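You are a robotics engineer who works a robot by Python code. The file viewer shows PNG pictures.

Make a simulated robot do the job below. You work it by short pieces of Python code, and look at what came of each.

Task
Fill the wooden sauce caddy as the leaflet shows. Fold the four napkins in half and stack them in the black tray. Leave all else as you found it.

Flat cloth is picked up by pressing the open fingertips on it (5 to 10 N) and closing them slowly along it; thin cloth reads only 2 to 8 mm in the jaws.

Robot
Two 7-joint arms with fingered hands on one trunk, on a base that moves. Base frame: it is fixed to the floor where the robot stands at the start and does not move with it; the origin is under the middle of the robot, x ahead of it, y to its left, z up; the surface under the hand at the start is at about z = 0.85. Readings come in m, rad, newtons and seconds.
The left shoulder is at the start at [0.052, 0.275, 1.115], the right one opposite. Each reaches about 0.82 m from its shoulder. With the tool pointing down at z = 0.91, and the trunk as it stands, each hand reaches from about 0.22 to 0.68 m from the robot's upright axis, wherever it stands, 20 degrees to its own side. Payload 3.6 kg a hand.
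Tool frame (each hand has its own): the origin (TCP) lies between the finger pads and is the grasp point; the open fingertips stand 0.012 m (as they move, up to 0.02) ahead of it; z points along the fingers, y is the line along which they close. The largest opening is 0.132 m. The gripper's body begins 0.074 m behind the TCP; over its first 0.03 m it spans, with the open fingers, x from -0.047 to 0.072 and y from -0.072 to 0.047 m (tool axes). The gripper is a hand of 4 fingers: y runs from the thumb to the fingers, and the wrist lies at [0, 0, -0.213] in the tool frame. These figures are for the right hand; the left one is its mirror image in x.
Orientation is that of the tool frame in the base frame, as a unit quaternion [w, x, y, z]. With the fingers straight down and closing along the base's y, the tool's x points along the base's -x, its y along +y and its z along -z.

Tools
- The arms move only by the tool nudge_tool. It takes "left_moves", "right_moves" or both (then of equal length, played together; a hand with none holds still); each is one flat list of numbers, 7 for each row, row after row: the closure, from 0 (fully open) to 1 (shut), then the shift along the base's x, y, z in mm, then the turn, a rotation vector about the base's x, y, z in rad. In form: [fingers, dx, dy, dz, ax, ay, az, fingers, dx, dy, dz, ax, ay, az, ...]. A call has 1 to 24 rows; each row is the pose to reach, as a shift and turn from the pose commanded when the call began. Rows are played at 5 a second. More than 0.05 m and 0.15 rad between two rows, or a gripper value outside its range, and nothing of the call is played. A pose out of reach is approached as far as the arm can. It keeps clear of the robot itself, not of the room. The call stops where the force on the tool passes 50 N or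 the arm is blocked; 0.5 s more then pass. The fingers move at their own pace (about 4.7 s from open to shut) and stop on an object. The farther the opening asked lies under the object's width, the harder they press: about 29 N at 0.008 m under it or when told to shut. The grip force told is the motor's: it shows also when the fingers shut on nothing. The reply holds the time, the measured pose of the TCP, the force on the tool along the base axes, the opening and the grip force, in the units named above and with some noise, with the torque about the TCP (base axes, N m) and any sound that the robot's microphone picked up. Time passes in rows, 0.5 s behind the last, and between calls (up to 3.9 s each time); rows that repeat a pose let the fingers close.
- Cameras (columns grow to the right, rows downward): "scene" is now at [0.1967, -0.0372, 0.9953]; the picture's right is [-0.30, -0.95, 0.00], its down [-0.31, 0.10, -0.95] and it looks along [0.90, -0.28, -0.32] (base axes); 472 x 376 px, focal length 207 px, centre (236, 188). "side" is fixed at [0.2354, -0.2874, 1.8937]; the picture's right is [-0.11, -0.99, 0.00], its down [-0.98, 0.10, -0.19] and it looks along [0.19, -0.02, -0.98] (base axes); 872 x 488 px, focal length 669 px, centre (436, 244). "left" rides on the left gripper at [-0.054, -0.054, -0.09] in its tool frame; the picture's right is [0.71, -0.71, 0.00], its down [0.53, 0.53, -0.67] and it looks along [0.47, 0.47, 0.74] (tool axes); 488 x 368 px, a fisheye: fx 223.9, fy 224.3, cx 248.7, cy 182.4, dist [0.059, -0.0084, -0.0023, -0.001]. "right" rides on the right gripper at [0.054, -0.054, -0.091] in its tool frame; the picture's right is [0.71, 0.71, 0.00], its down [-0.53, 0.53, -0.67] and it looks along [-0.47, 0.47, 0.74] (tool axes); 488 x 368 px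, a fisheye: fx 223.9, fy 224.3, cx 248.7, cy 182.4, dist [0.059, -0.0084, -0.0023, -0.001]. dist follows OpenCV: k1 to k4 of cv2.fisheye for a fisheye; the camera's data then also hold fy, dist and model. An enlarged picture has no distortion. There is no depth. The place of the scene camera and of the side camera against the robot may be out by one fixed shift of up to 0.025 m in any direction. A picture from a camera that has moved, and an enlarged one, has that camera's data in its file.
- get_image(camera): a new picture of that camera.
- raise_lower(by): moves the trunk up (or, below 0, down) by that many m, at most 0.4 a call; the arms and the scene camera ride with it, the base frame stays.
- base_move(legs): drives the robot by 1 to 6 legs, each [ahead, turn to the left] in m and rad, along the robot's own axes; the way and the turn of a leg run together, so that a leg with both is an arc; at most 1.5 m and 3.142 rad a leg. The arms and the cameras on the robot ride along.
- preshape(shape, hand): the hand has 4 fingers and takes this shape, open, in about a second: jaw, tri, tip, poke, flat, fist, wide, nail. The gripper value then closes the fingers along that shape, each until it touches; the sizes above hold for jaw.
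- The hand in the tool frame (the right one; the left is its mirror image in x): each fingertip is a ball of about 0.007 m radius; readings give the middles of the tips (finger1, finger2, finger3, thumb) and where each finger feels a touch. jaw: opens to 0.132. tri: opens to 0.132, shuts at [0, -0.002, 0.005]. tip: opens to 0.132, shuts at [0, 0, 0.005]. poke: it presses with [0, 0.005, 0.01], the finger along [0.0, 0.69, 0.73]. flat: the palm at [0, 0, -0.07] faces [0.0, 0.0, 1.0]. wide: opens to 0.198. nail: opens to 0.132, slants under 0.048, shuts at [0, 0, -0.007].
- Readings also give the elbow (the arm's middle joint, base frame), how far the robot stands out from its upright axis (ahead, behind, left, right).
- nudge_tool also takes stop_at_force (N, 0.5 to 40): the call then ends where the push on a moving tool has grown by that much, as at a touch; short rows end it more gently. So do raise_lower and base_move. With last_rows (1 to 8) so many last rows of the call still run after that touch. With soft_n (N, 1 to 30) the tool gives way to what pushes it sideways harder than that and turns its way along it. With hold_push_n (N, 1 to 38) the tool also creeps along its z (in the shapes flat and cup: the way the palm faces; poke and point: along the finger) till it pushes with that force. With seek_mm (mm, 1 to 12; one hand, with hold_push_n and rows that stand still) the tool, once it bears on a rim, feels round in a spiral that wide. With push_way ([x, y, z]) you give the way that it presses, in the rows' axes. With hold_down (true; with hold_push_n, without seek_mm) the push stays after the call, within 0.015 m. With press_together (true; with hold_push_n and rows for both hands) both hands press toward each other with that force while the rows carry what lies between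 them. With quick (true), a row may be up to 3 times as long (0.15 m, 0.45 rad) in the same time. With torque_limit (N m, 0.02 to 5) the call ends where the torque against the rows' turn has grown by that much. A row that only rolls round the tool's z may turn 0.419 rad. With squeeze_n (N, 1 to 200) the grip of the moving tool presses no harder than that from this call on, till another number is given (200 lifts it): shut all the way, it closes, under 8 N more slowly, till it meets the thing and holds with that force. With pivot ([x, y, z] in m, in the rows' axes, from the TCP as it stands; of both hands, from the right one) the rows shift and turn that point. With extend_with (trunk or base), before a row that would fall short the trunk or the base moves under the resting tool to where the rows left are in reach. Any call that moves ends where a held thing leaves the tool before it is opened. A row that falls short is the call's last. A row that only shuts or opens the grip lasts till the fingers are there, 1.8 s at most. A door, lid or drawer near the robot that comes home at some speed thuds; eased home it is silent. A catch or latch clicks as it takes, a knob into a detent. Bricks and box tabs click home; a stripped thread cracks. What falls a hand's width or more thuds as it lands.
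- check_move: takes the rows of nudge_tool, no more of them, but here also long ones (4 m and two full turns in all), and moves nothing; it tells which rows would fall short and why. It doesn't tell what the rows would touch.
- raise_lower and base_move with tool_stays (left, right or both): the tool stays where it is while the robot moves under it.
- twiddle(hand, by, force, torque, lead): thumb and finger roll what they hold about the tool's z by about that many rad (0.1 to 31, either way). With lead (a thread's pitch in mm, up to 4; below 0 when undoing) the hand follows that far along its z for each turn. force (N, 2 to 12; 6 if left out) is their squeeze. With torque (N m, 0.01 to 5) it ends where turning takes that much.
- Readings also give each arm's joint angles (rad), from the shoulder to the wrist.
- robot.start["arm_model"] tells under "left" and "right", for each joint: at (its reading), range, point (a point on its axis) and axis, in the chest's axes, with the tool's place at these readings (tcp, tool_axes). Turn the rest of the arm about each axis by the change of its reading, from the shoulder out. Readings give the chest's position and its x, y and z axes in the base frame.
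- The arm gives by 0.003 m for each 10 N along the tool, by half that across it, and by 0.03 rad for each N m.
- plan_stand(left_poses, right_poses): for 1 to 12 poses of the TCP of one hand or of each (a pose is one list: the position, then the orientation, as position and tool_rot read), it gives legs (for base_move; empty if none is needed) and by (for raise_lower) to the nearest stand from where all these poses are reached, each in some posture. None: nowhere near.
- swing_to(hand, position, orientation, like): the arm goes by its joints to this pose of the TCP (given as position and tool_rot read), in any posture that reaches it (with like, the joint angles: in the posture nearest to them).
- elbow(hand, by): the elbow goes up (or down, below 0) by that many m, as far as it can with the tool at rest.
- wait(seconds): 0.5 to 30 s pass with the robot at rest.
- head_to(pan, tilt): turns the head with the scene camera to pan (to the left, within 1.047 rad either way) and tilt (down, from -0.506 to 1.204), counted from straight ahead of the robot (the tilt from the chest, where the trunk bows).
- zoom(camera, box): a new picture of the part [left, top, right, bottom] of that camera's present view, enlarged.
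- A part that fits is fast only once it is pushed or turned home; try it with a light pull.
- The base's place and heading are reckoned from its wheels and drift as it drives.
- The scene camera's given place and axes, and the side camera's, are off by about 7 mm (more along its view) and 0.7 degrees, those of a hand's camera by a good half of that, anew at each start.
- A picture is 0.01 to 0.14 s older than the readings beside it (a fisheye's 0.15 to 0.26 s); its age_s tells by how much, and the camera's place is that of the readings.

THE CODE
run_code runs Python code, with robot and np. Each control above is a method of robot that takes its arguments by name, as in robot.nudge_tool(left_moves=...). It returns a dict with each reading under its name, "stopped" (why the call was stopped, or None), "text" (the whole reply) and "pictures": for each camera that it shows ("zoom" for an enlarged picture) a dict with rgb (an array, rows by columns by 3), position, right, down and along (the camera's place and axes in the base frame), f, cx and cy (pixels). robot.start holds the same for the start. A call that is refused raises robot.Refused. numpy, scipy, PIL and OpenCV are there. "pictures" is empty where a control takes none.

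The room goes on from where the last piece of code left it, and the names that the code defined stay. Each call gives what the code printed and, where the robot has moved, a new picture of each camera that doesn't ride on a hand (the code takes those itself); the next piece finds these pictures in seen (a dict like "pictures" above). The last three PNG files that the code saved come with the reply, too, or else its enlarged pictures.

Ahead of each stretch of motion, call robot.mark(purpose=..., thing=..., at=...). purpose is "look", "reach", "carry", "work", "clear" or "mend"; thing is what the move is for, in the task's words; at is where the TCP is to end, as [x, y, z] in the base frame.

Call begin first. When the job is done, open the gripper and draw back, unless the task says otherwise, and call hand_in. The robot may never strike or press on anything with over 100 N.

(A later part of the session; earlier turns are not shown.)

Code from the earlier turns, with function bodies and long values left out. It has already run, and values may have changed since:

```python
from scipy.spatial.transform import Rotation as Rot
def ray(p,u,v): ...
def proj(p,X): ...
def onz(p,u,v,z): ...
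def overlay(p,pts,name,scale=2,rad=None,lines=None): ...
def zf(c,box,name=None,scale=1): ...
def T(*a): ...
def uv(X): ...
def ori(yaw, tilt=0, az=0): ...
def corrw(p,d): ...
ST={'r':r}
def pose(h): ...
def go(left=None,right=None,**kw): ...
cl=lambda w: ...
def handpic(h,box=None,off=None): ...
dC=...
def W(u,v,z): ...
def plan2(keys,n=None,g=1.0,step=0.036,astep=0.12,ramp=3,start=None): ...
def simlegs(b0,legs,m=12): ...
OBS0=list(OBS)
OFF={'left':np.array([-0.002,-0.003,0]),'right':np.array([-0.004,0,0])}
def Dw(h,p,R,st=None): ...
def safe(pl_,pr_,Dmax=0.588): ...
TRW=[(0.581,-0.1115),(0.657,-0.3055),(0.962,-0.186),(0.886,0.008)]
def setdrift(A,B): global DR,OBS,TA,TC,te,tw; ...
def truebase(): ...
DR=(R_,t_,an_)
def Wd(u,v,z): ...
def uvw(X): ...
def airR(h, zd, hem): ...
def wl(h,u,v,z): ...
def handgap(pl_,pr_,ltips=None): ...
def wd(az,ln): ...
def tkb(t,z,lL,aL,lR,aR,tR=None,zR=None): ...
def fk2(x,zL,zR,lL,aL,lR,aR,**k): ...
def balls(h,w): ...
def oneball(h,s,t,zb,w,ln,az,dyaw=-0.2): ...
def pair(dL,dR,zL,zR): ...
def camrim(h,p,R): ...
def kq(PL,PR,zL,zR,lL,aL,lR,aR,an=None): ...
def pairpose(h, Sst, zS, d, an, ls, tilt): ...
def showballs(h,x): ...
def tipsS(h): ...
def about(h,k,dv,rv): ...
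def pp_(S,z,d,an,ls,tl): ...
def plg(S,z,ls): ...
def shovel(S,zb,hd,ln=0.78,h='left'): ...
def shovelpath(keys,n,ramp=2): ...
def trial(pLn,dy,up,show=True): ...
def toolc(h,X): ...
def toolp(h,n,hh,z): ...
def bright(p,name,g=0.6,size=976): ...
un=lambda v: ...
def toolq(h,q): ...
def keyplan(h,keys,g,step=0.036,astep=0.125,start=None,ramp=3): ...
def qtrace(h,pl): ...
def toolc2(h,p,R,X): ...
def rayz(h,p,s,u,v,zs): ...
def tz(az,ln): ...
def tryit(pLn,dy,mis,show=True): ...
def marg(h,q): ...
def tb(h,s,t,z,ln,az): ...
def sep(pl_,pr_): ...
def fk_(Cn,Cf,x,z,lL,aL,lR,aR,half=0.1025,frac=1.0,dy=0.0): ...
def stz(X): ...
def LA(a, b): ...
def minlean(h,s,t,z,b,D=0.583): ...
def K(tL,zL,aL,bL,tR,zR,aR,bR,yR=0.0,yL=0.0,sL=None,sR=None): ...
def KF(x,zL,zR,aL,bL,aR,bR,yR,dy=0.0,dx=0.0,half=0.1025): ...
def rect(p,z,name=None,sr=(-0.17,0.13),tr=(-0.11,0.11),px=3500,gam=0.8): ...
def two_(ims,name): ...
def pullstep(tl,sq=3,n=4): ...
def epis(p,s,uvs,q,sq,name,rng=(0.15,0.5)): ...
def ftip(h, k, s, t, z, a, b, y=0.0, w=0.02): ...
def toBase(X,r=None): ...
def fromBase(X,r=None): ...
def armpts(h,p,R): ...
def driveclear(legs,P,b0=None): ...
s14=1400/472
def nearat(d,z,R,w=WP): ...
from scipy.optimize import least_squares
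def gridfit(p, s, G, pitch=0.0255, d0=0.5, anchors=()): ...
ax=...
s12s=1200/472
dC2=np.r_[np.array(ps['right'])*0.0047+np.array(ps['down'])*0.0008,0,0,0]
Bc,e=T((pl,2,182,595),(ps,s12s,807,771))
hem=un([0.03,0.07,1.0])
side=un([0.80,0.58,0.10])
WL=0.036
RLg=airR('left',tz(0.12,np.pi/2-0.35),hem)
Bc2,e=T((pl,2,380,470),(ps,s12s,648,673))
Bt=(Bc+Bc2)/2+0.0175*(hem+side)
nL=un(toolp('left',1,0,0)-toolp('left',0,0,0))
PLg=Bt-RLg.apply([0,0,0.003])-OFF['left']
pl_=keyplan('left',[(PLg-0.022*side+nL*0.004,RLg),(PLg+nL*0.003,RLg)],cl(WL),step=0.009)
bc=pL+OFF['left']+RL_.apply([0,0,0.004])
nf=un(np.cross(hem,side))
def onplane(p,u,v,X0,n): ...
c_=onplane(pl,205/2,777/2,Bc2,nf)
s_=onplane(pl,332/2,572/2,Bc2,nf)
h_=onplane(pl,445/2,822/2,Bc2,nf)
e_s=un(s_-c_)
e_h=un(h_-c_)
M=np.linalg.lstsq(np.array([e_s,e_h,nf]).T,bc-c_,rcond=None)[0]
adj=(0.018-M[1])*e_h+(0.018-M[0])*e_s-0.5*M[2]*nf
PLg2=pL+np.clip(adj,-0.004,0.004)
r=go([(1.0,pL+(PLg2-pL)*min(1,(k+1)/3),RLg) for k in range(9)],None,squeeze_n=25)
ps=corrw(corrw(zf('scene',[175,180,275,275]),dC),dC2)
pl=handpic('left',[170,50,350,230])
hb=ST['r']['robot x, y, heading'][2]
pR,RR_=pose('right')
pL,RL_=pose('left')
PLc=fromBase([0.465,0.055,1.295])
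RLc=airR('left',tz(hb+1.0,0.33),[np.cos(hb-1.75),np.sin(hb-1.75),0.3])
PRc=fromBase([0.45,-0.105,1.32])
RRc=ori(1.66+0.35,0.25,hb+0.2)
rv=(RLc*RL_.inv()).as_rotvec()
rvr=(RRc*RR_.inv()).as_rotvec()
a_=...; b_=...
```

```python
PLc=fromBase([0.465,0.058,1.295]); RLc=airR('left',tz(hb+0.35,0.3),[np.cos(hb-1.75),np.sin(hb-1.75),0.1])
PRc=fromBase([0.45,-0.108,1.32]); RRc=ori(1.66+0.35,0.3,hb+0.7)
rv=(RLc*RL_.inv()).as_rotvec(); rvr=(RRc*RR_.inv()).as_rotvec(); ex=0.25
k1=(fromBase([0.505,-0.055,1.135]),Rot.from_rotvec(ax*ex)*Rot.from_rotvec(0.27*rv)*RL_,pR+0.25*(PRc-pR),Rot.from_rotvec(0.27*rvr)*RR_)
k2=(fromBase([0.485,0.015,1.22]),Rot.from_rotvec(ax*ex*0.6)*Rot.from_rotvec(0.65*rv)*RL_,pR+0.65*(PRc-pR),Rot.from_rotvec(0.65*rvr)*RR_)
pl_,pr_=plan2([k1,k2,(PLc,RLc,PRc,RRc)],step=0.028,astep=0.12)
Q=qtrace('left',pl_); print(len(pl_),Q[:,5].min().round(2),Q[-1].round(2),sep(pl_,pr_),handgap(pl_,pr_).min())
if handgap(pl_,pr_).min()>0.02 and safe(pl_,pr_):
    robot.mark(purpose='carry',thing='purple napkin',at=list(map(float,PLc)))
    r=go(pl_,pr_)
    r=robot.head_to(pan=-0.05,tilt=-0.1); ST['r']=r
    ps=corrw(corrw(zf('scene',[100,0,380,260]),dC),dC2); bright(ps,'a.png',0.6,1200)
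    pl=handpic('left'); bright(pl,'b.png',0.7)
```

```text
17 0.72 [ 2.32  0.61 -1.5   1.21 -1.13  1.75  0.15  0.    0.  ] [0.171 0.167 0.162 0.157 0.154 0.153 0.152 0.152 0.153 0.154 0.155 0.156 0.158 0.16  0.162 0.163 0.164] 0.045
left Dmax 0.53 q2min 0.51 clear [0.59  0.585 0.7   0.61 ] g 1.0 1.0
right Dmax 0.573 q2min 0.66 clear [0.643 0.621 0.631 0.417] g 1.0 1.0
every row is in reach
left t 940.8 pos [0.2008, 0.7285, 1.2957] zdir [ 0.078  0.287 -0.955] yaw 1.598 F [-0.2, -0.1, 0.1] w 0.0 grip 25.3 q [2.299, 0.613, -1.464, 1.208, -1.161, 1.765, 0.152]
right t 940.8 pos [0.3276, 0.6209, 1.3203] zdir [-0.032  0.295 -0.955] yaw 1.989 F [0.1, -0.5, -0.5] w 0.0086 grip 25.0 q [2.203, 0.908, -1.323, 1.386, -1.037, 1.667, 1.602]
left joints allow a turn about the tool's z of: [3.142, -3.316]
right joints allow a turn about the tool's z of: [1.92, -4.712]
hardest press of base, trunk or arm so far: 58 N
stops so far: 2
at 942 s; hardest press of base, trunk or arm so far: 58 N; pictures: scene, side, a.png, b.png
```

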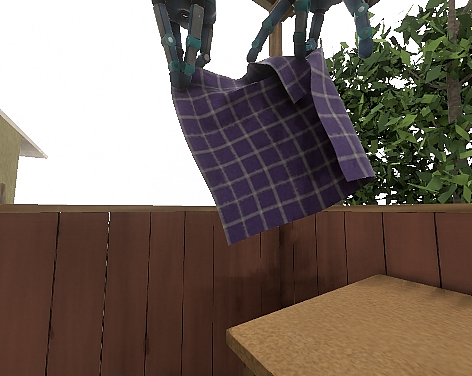

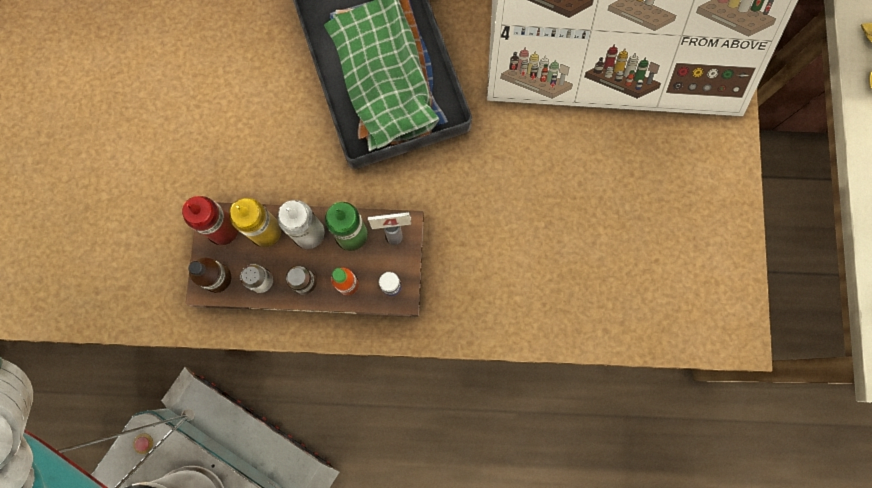

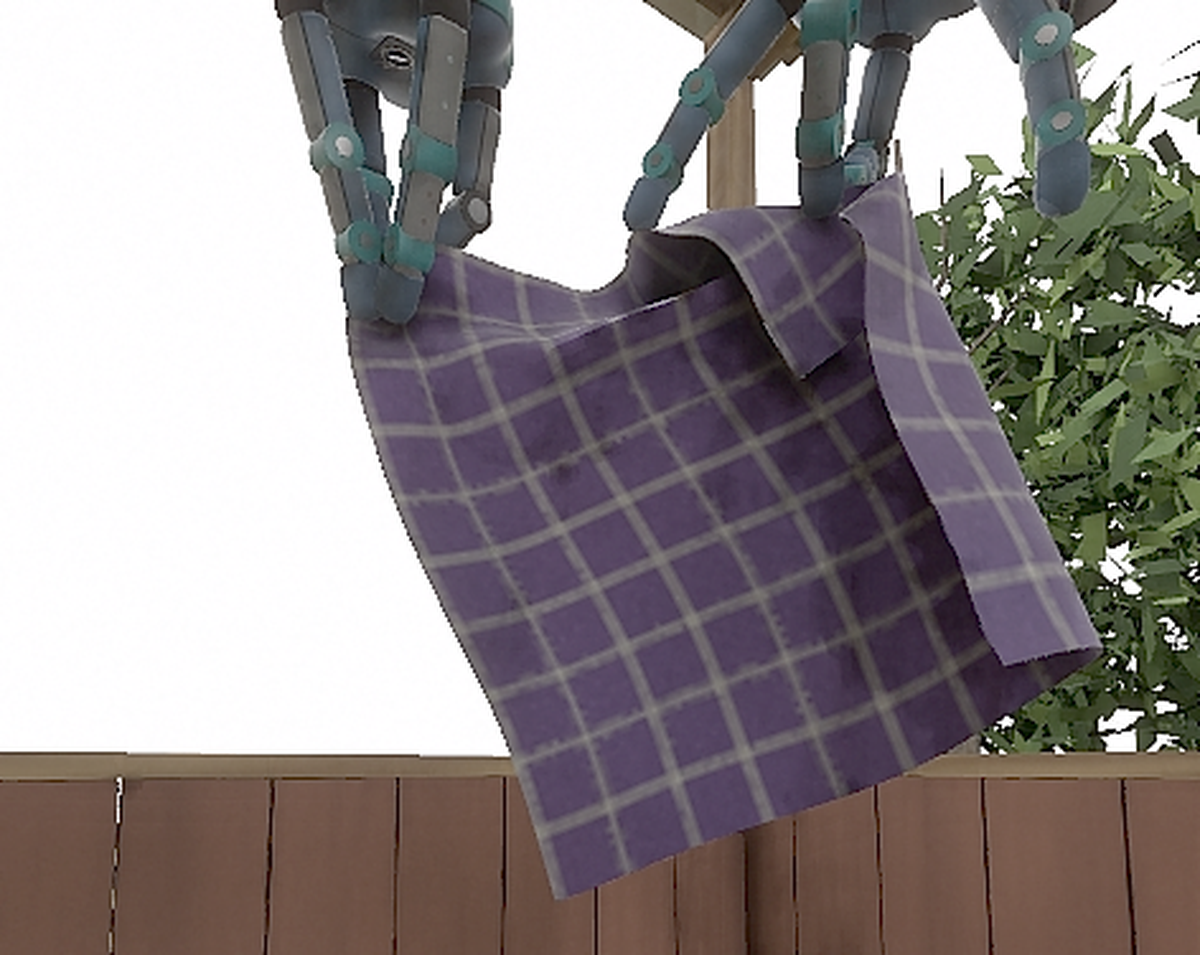

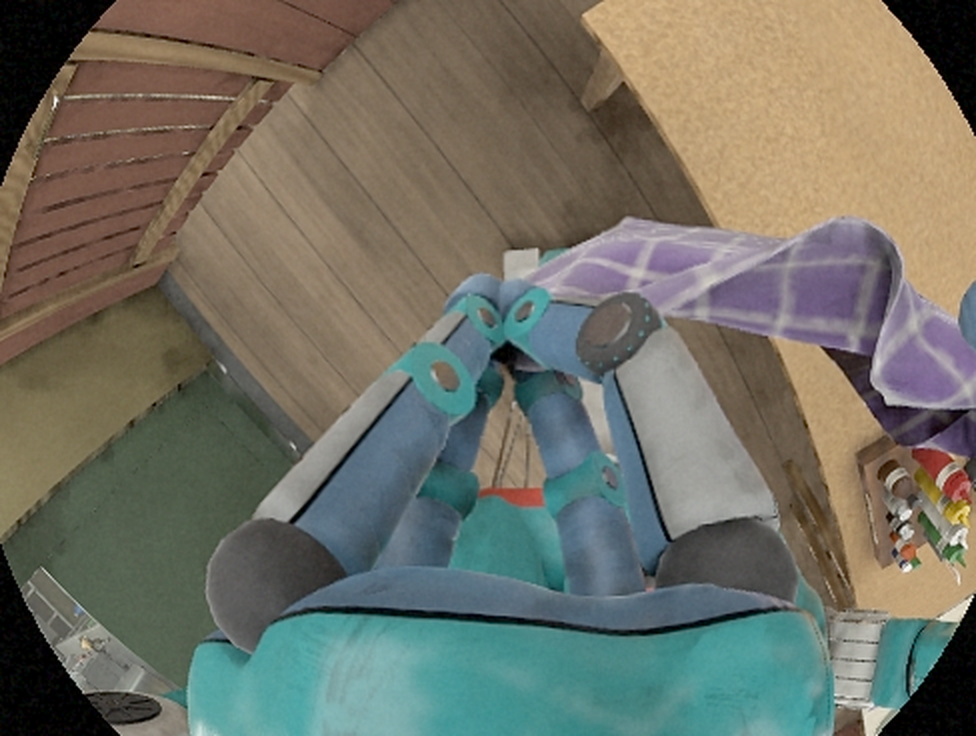

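```python
print([uvw(onz(pl,u/2,v/2,0.0)) for u,v in((165,285),(215,360),(305,455))], uvw(onz(pl,582/2,17/2,0.85)))
print(stz(onz(ps,560/s12s,898/s12s,1.06)) if 0 else '', T((ps,s12s,560,898),(pl,2,627,218)))
b1=truebase()+[0.018,-0.022,0]; print(b1)
from scipy.optimize import fsolve
tg=np.array([0.122,-0.223,-0.132])
x=fsolve(lambda x: simlegs(b1,[[x[0],0],[0,x[1]],[x[2],0]])[-1]-tg,[-0.5,-1.2,0.4]); print(x)
PA=armpts('left',*pose('left'))[0]+armpts('right',*pose('right'))[0]
print(driveclear([[x[0],0],[0,x[1]],[x[2],0]],PA,b1),simlegs(b1,[[x[0],0],[0,x[1]]])[-1])
```

```text
[array([-1.391,  1.425]), array([-1.438,  1.026]), array([-1.412,  0.44 ])] [0.284 0.897]
 (array([0.2505, 0.6852, 1.0634]), array([1.1, 1.1]))
[-0.0342  0.2972  1.0473]
[-0.5756 -1.1793  0.4677]
(np.float64(0.231), array([ 0.122, -0.223, -0.132]), np.float64(0.01)) [-0.3416 -0.1614 -0.132 ]
at 942 s; hardest press of base, trunk or arm so far: 58 N; pictures: none, as the robot has not moved
```

```python
robot.mark(purpose='carry',thing='purple napkin',at=list(map(float,Wd(0.6,-0.23,1.29))))
r=robot.base_move(legs=[[-0.56,0],[0,-1.18]]); ST['r']=r; print(r['stopped'],r['robot x, y, heading'],truebase(),r['left_gripper_width'],r['right_gripper_width'])
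r=robot.head_to(pan=0.1,tilt=0.3); ST['r']=r
ps=corrw(zf('scene',[130,120,370,260]),dC)
overlay(ps,None,'a.png',1400/472,lines=[np.array([Wd(*(np.array(TRW[i])*(1-f)+np.array(TRW[(i+1)%4])*f),0.891) for f in np.linspace(0,1,10)]) for i in range(4)]+[np.array([Wd(0.297,v,0.85) for v in np.linspace(-0.7,0.3,30)])])
pl=handpic('left'); bright(pl,'b.png',0.7)
```

```text
None [-0.3366, -0.1018, -0.242] [-0.3347 -0.1214 -0.1577] 0.0 0.0085
at 952 s; hardest press of base, trunk or arm so far: 58 N; pictures: scene, side, a.png, b.png
```

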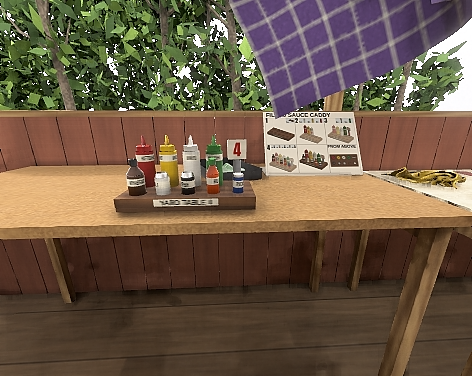

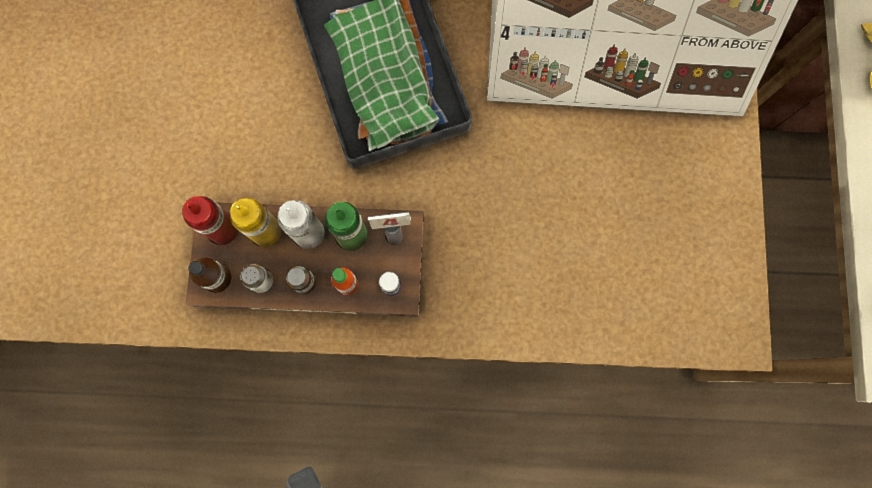

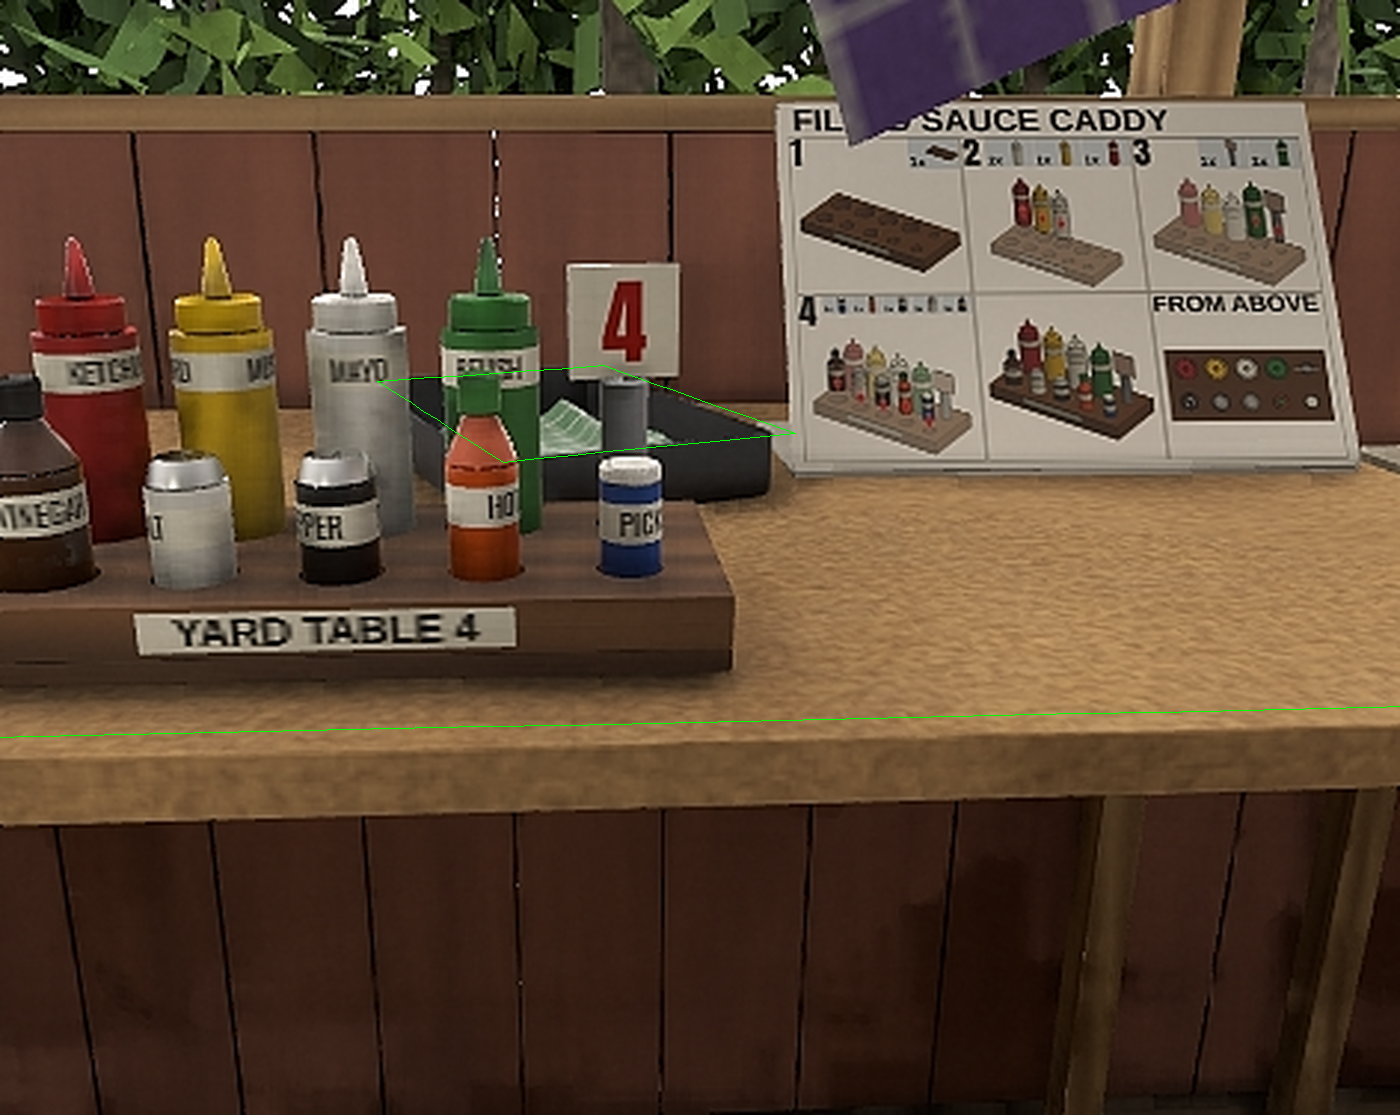

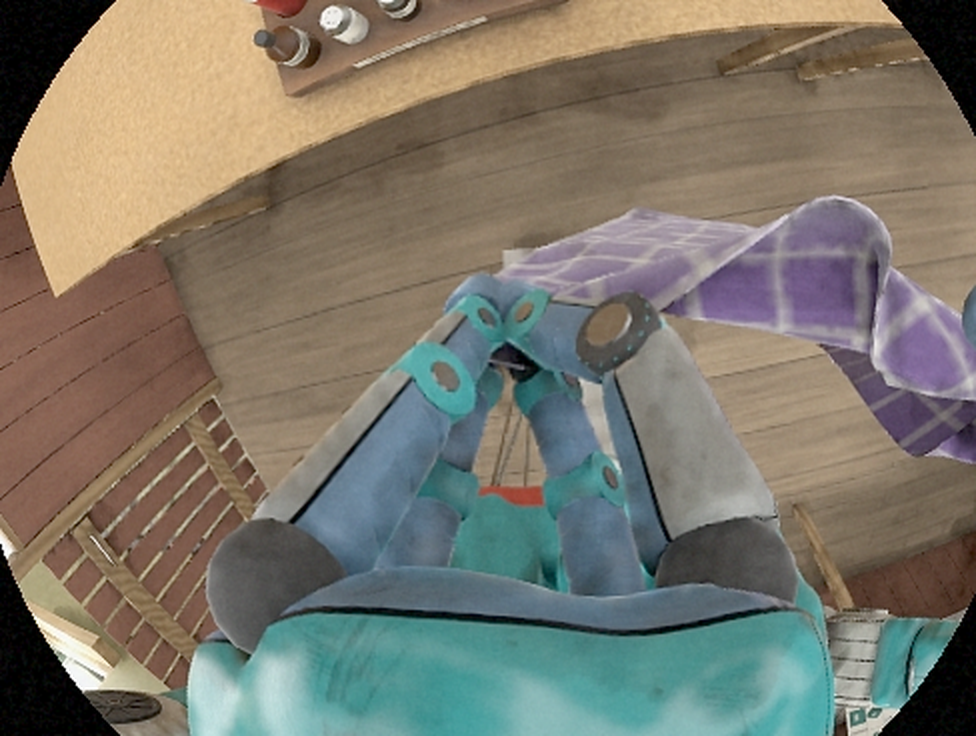

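```python
tipsW=[uv(np.r_[OBS0[i][0],0]) for i in range(4,8)]; print(np.round(tipsW,3))
obs_=[(tipsW[0],1.031,(73,238)),(tipsW[1],1.031,(212,238)),(tipsW[2],1.031,(350,237)),(tipsW[3],1.031,(488,237)),(np.array(TRW[1]),0.891,(774,432))]
def res_(x):
    R=np.array([[np.cos(x[2]),-np.sin(x[2])],[np.sin(x[2]),np.cos(x[2])]]); out=[]
    for w,z,px in obs_: out+=list((proj(ps,W(*(R@w+x[:2]),z))*s14-px)*[1,0.3])
    for px in((0,757),(700,742),(1400,725)):
        X=R.T@(uv(onz(ps,px[0]/s14,px[1]/s14,0.85))-x[:2]); out.append((X[0]-0.297)*700)
    for px in((70,292),(300,160),(560,55),(800,22)):
        X=R.T@(uv(onz(pl,px[0]/2,px[1]/2,0.85))-x[:2]); out.append((X[0]-0.297)*700)
    return out
o=least_squares(res_,[*DR[1],DR[2]]); print(o.x,np.round(o.fun,1))
R=np.array([[np.cos(o.x[2]),-np.sin(o.x[2])],[np.sin(o.x[2]),np.cos(o.x[2])]])
setdrift(TRW,[R@np.array(w)+o.x[:2] for w in TRW])
b1=truebase()
for tg in([0.120,-0.223,-0.132],):
    x=fsolve(lambda x: simlegs(b1,[[x[0],x[1]],[x[0],x[2]]])[-1]-tg,[0.22,0,0]); print(x)
print(simlegs(b1,[[0.44,0]])[-1])
```

```text
[[ 0.473  0.071]
 [ 0.473  0.006]
 [ 0.473 -0.059]
 [ 0.473 -0.124]]
[-0.0082 -0.0053  0.0723] [-1.6  0.  -0.4 -0.2  0.  -0.  -1.4 -0.2  4.8  1.5  0.2 -2.9 -5.   2.3 -5.   4.4  1.6]
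rot 0.0723 TC [ 0.772  -0.0979] res [[0.0, 0.0], [0.0, 0.0], [0.0, 0.0], [0.0, 0.0]]
true base [-0.32   -0.1201 -0.1704]
[ 0.2261 -0.131   0.1694]
[ 0.1136 -0.1947 -0.1704]
at 952 s; hardest press of base, trunk or arm so far: 58 N; pictures: none, as the robot has not moved
```

```python
x=fsolve(lambda x: simlegs(b1,[[x[0],x[1]],[x[0],x[2]]])[-1]-np.array([0.116,-0.220,-0.135]),[0.22,0,0]); print(x)
robot.mark(purpose='carry',thing='purple napkin',at=list(map(float,Wd(0.6,-0.23,1.29))))
r=robot.base_move(legs=[[float(x[0]),float(x[1])],[float(x[0]),float(x[2])]]); ST['r']=r; print(r['stopped'],r['robot x, y, heading'],truebase(),r['left_gripper_width'],r['right_gripper_width'],r['hardest press of base, trunk or arm so far'])
ps=corrw(zf('scene',[0,100,472,376]),dC)
def traylines(): return [np.array([Wd(*(np.array(TRW[i])*(1-f)+np.array(TRW[(i+1)%4])*f),0.891) for f in np.linspace(0,1,10)]) for i in range(4)]
overlay(ps,[Wd(*w,1.031) for w in tipsW],'a.png',1400/472,lines=traylines())
pl=handpic('left'); overlay(pl,[Wd(*w,1.031) for w in tipsW],'b.png',2,lines=traylines())
pr=handpic('right'); overlay(pr,[Wd(*w,1.031) for w in tipsW],'c.png',2,lines=traylines())
```

```text
[ 0.2238 -0.121   0.1564]
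None [0.1067, -0.2324, -0.191] [ 0.1312 -0.2198 -0.1214] 0.0 0.0085 58 N
at 957 s; hardest press of base, trunk or arm so far: 58 N; pictures: scene, side, a.png, b.png, c.png
```

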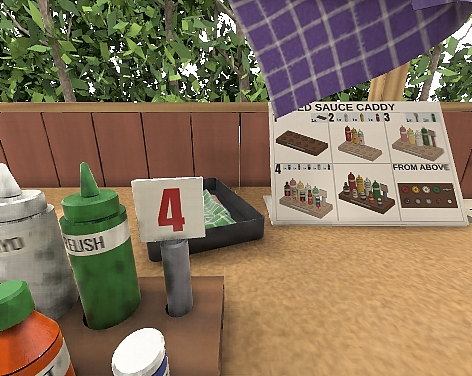

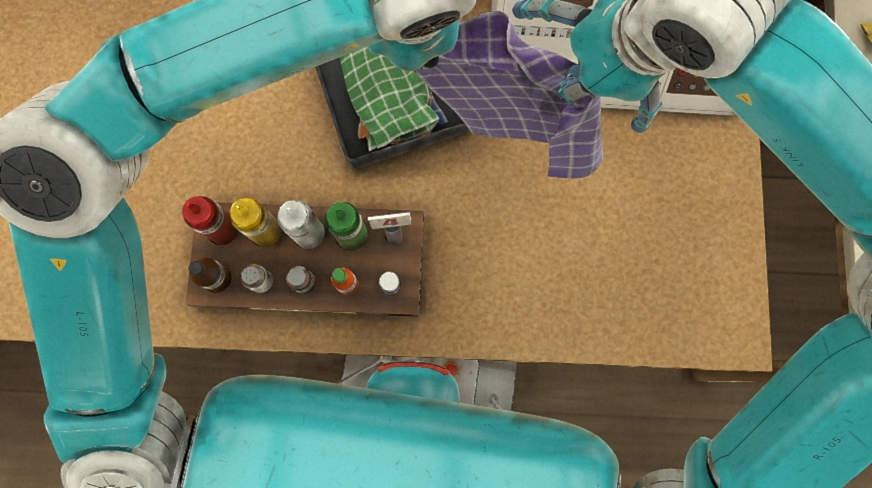

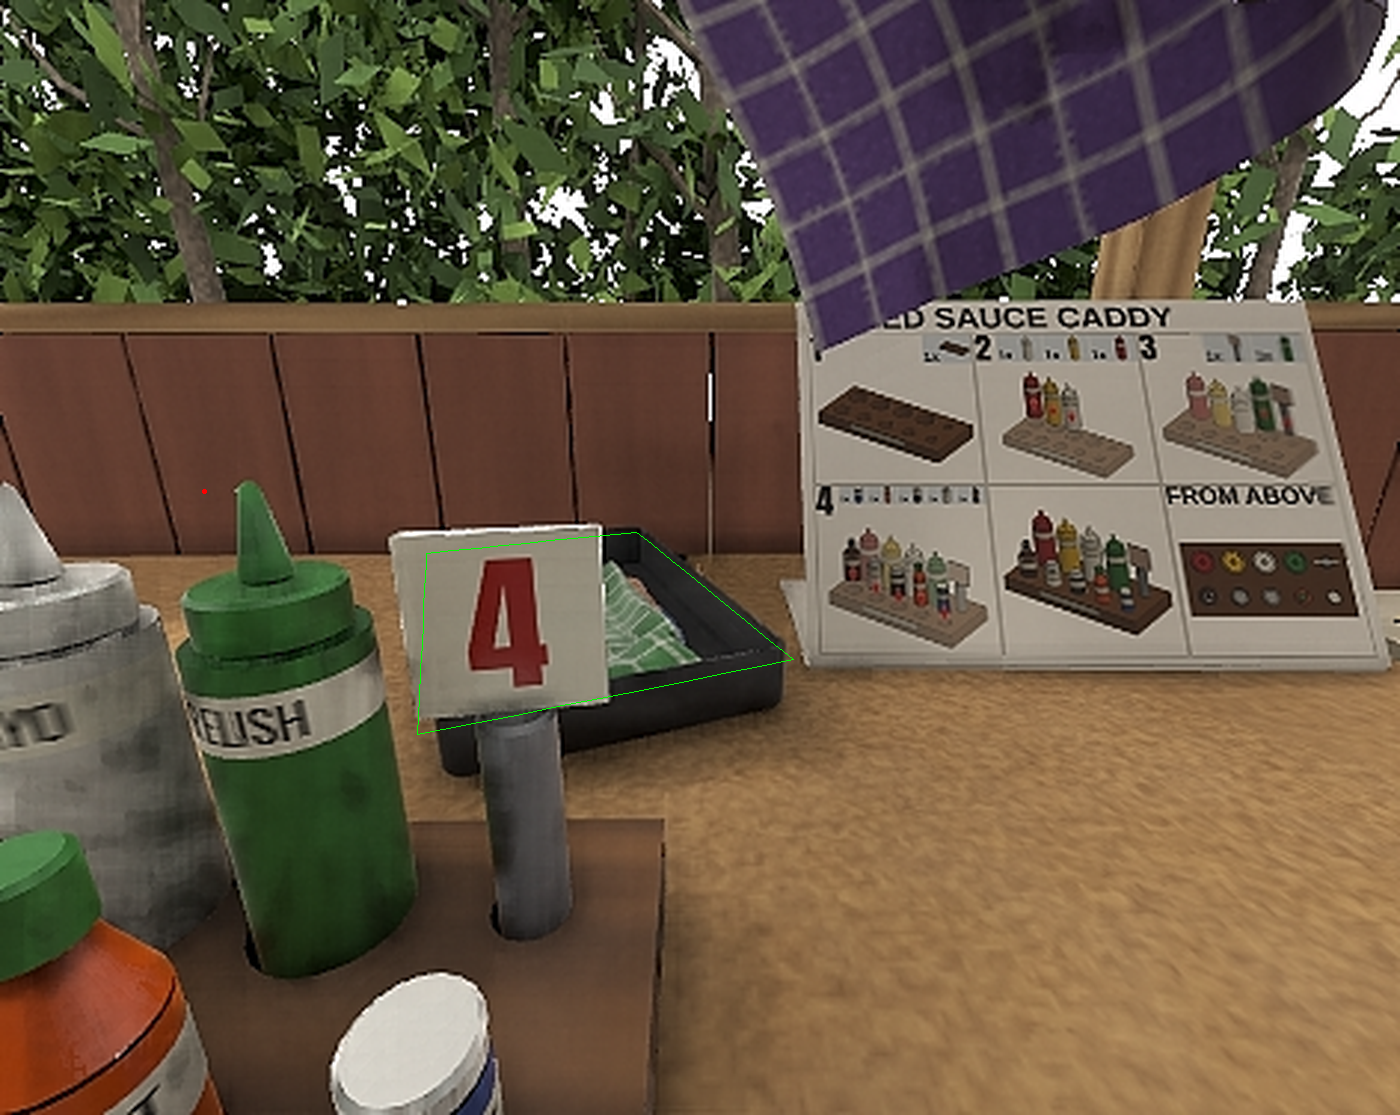

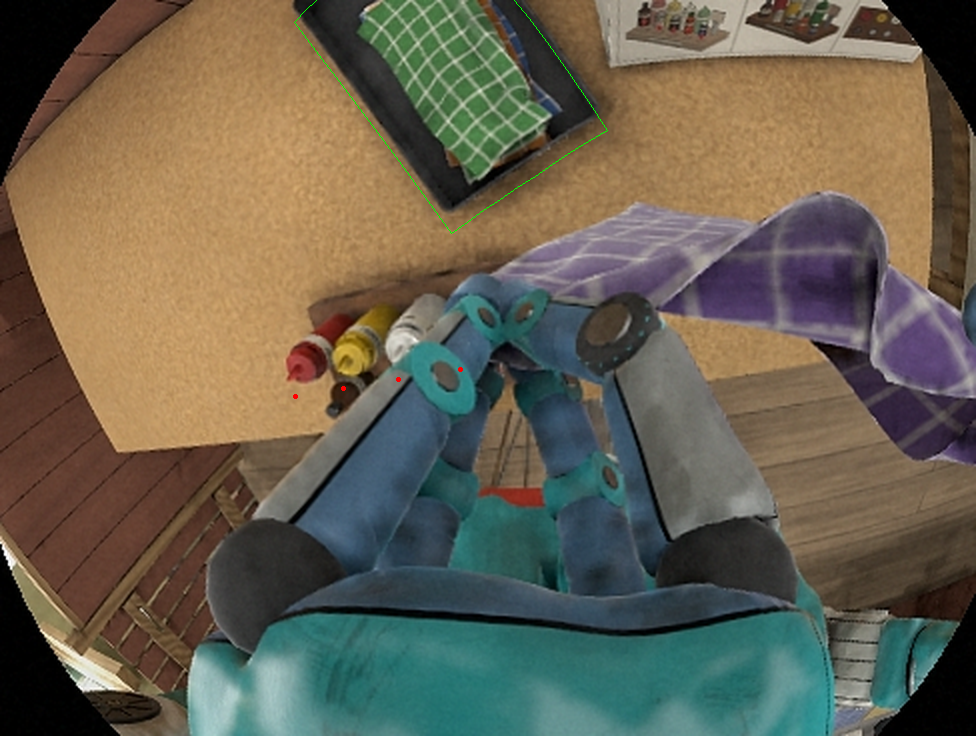

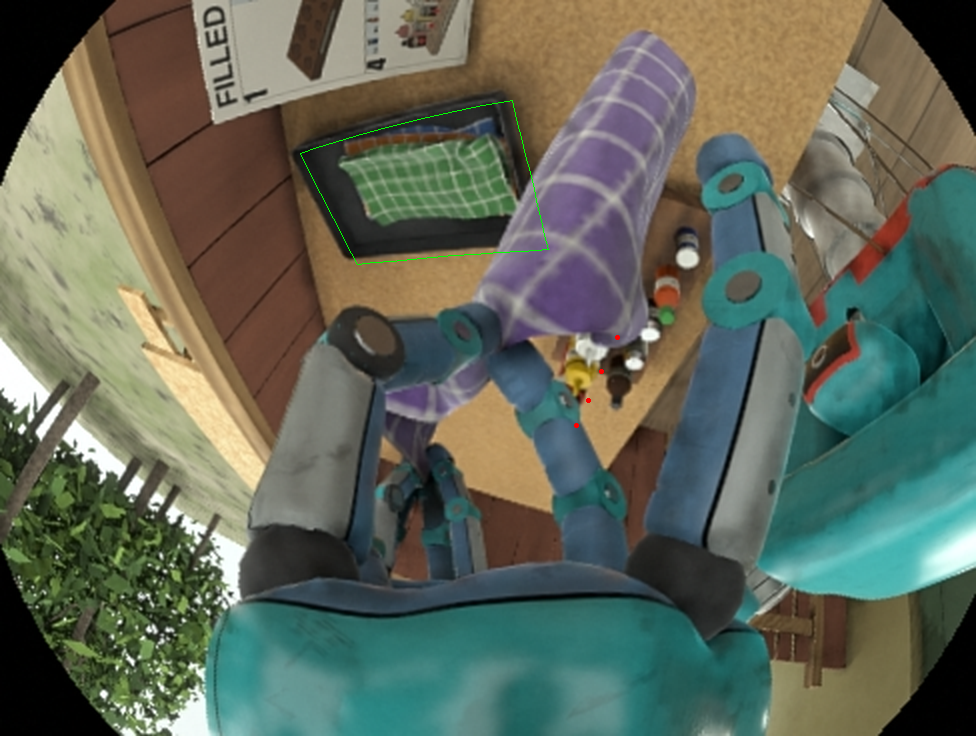

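```python
pl=handpic('left',[150,0,320,130]); bright(pl,'a.png',0.7)
pr=handpic('right',[140,30,290,150]); bright(pr,'b.png',0.7)
pzr=zf('side',[300,0,500,180]); bright(pzr,'c.png',0.8,1300)
```

```text
at 959 s; hardest press of base, trunk or arm so far: 58 N; pictures: a.png, b.png, c.png
```

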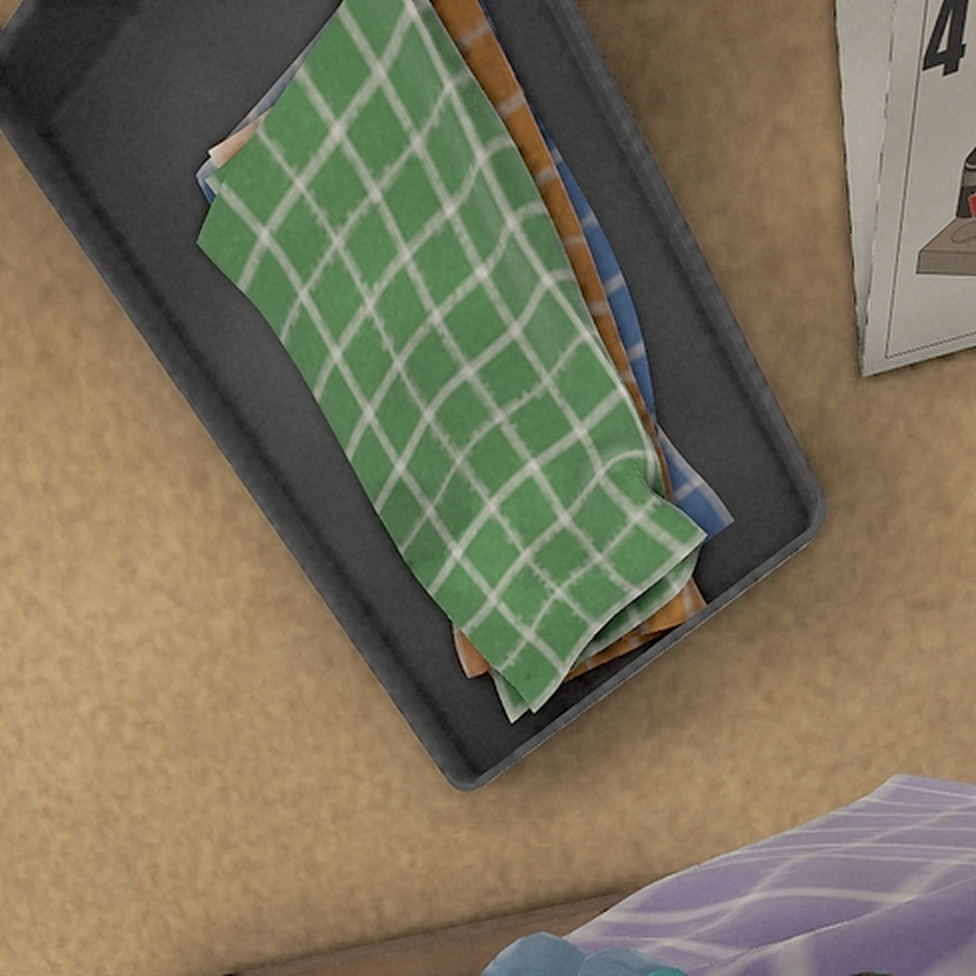

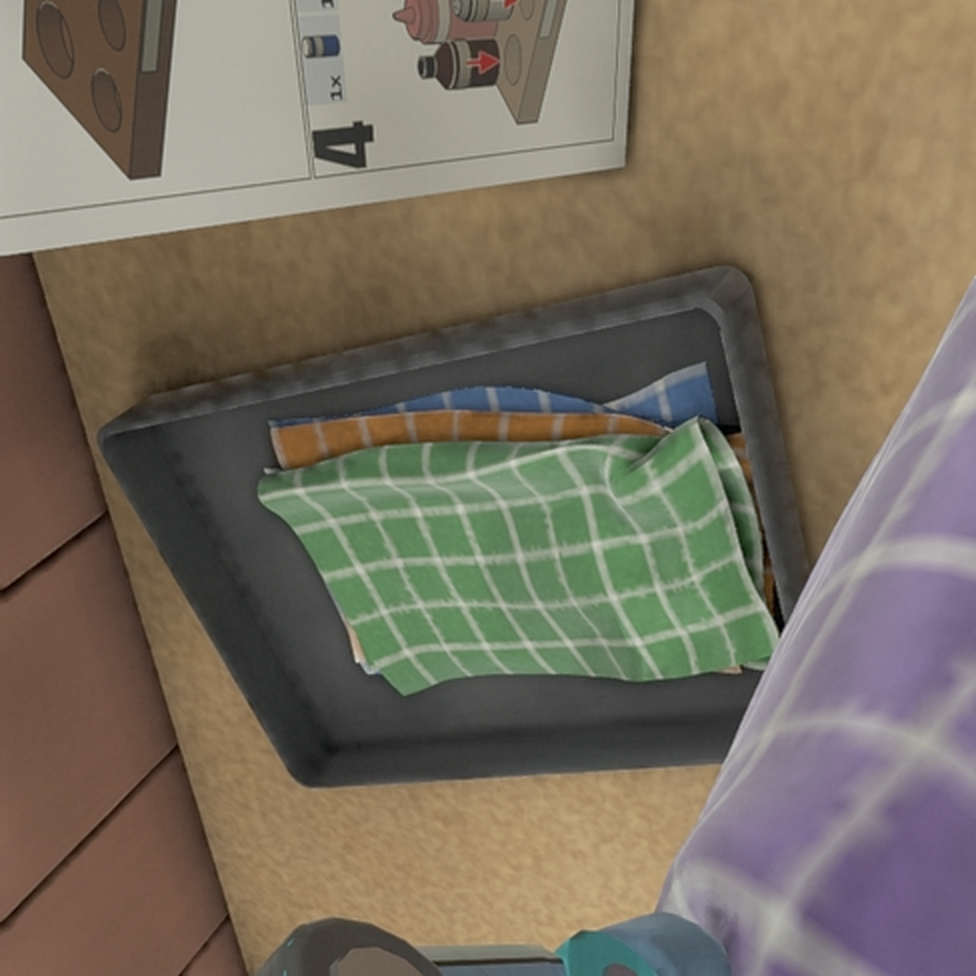

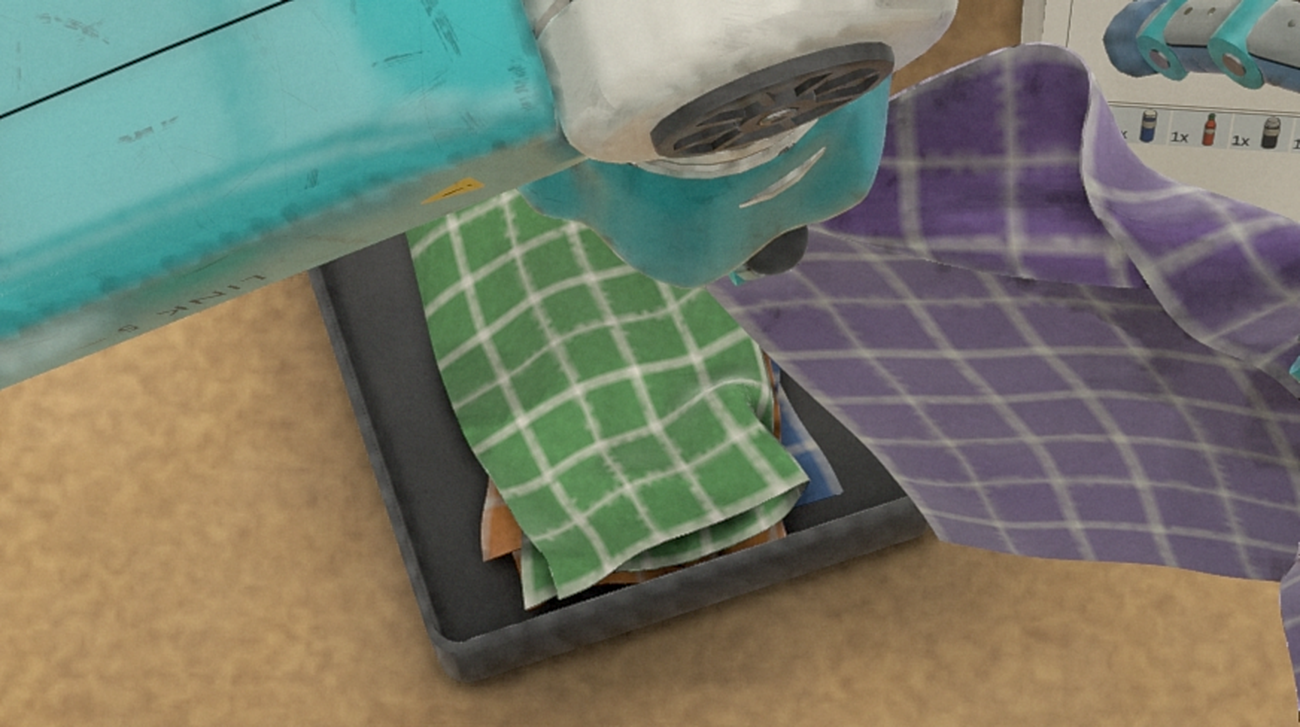

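```python
import inspect
s13=1300/872
M={'blue':((733,522),(706,363),(842,492)),'gfold':((707,538),(698,419),(808,481)),'gfar':((197,241),(405,695),None),'leaf':((864,377),(626,166),None)}
for k,(a,b,c) in M.items():
    X,e=T((pl,2,*a),(pr,2,*b)); print(k,X.round(4),e,'st',stz(X),'uvw',uvw(X))
    if c: 
        Y=onz(pzr,c[0]/s13,c[1]/s13,X[2]); print('   side uv',uv(Y).round(4),'told uv',uv(X).round(4))
bright(pl,'a.png',1.0); bright(pr,'b.png',1.0); bright(pzr,'c.png',1.0,1300)
```

```text
blue [ 0.6603 -0.3157  0.8491] [0.8 0.8] st [-0.119 -0.078  0.849] uvw [ 0.689 -0.264]
   side uv [ 0.674  -0.2616] told uv [ 0.6983 -0.2191]
gfold [ 0.656  -0.3024  0.8738] [0.4 0.4] st [-0.119 -0.064  0.874] uvw [ 0.684 -0.251]
   side uv [ 0.6682 -0.2482] told uv [ 0.6922 -0.2066]
gfar [ 0.8419 -0.1124  0.8462] [1.5 1.5] st [0.115 0.062 0.846] uvw [ 0.856 -0.049]
leaf [ 0.6949 -0.3825  0.8505] [1.1 1.1] st [-0.106 -0.152  0.851] uvw [ 0.728 -0.329]
at 959 s; hardest press of base, trunk or arm so far: 58 N; pictures: a.png, b.png, c.png
```

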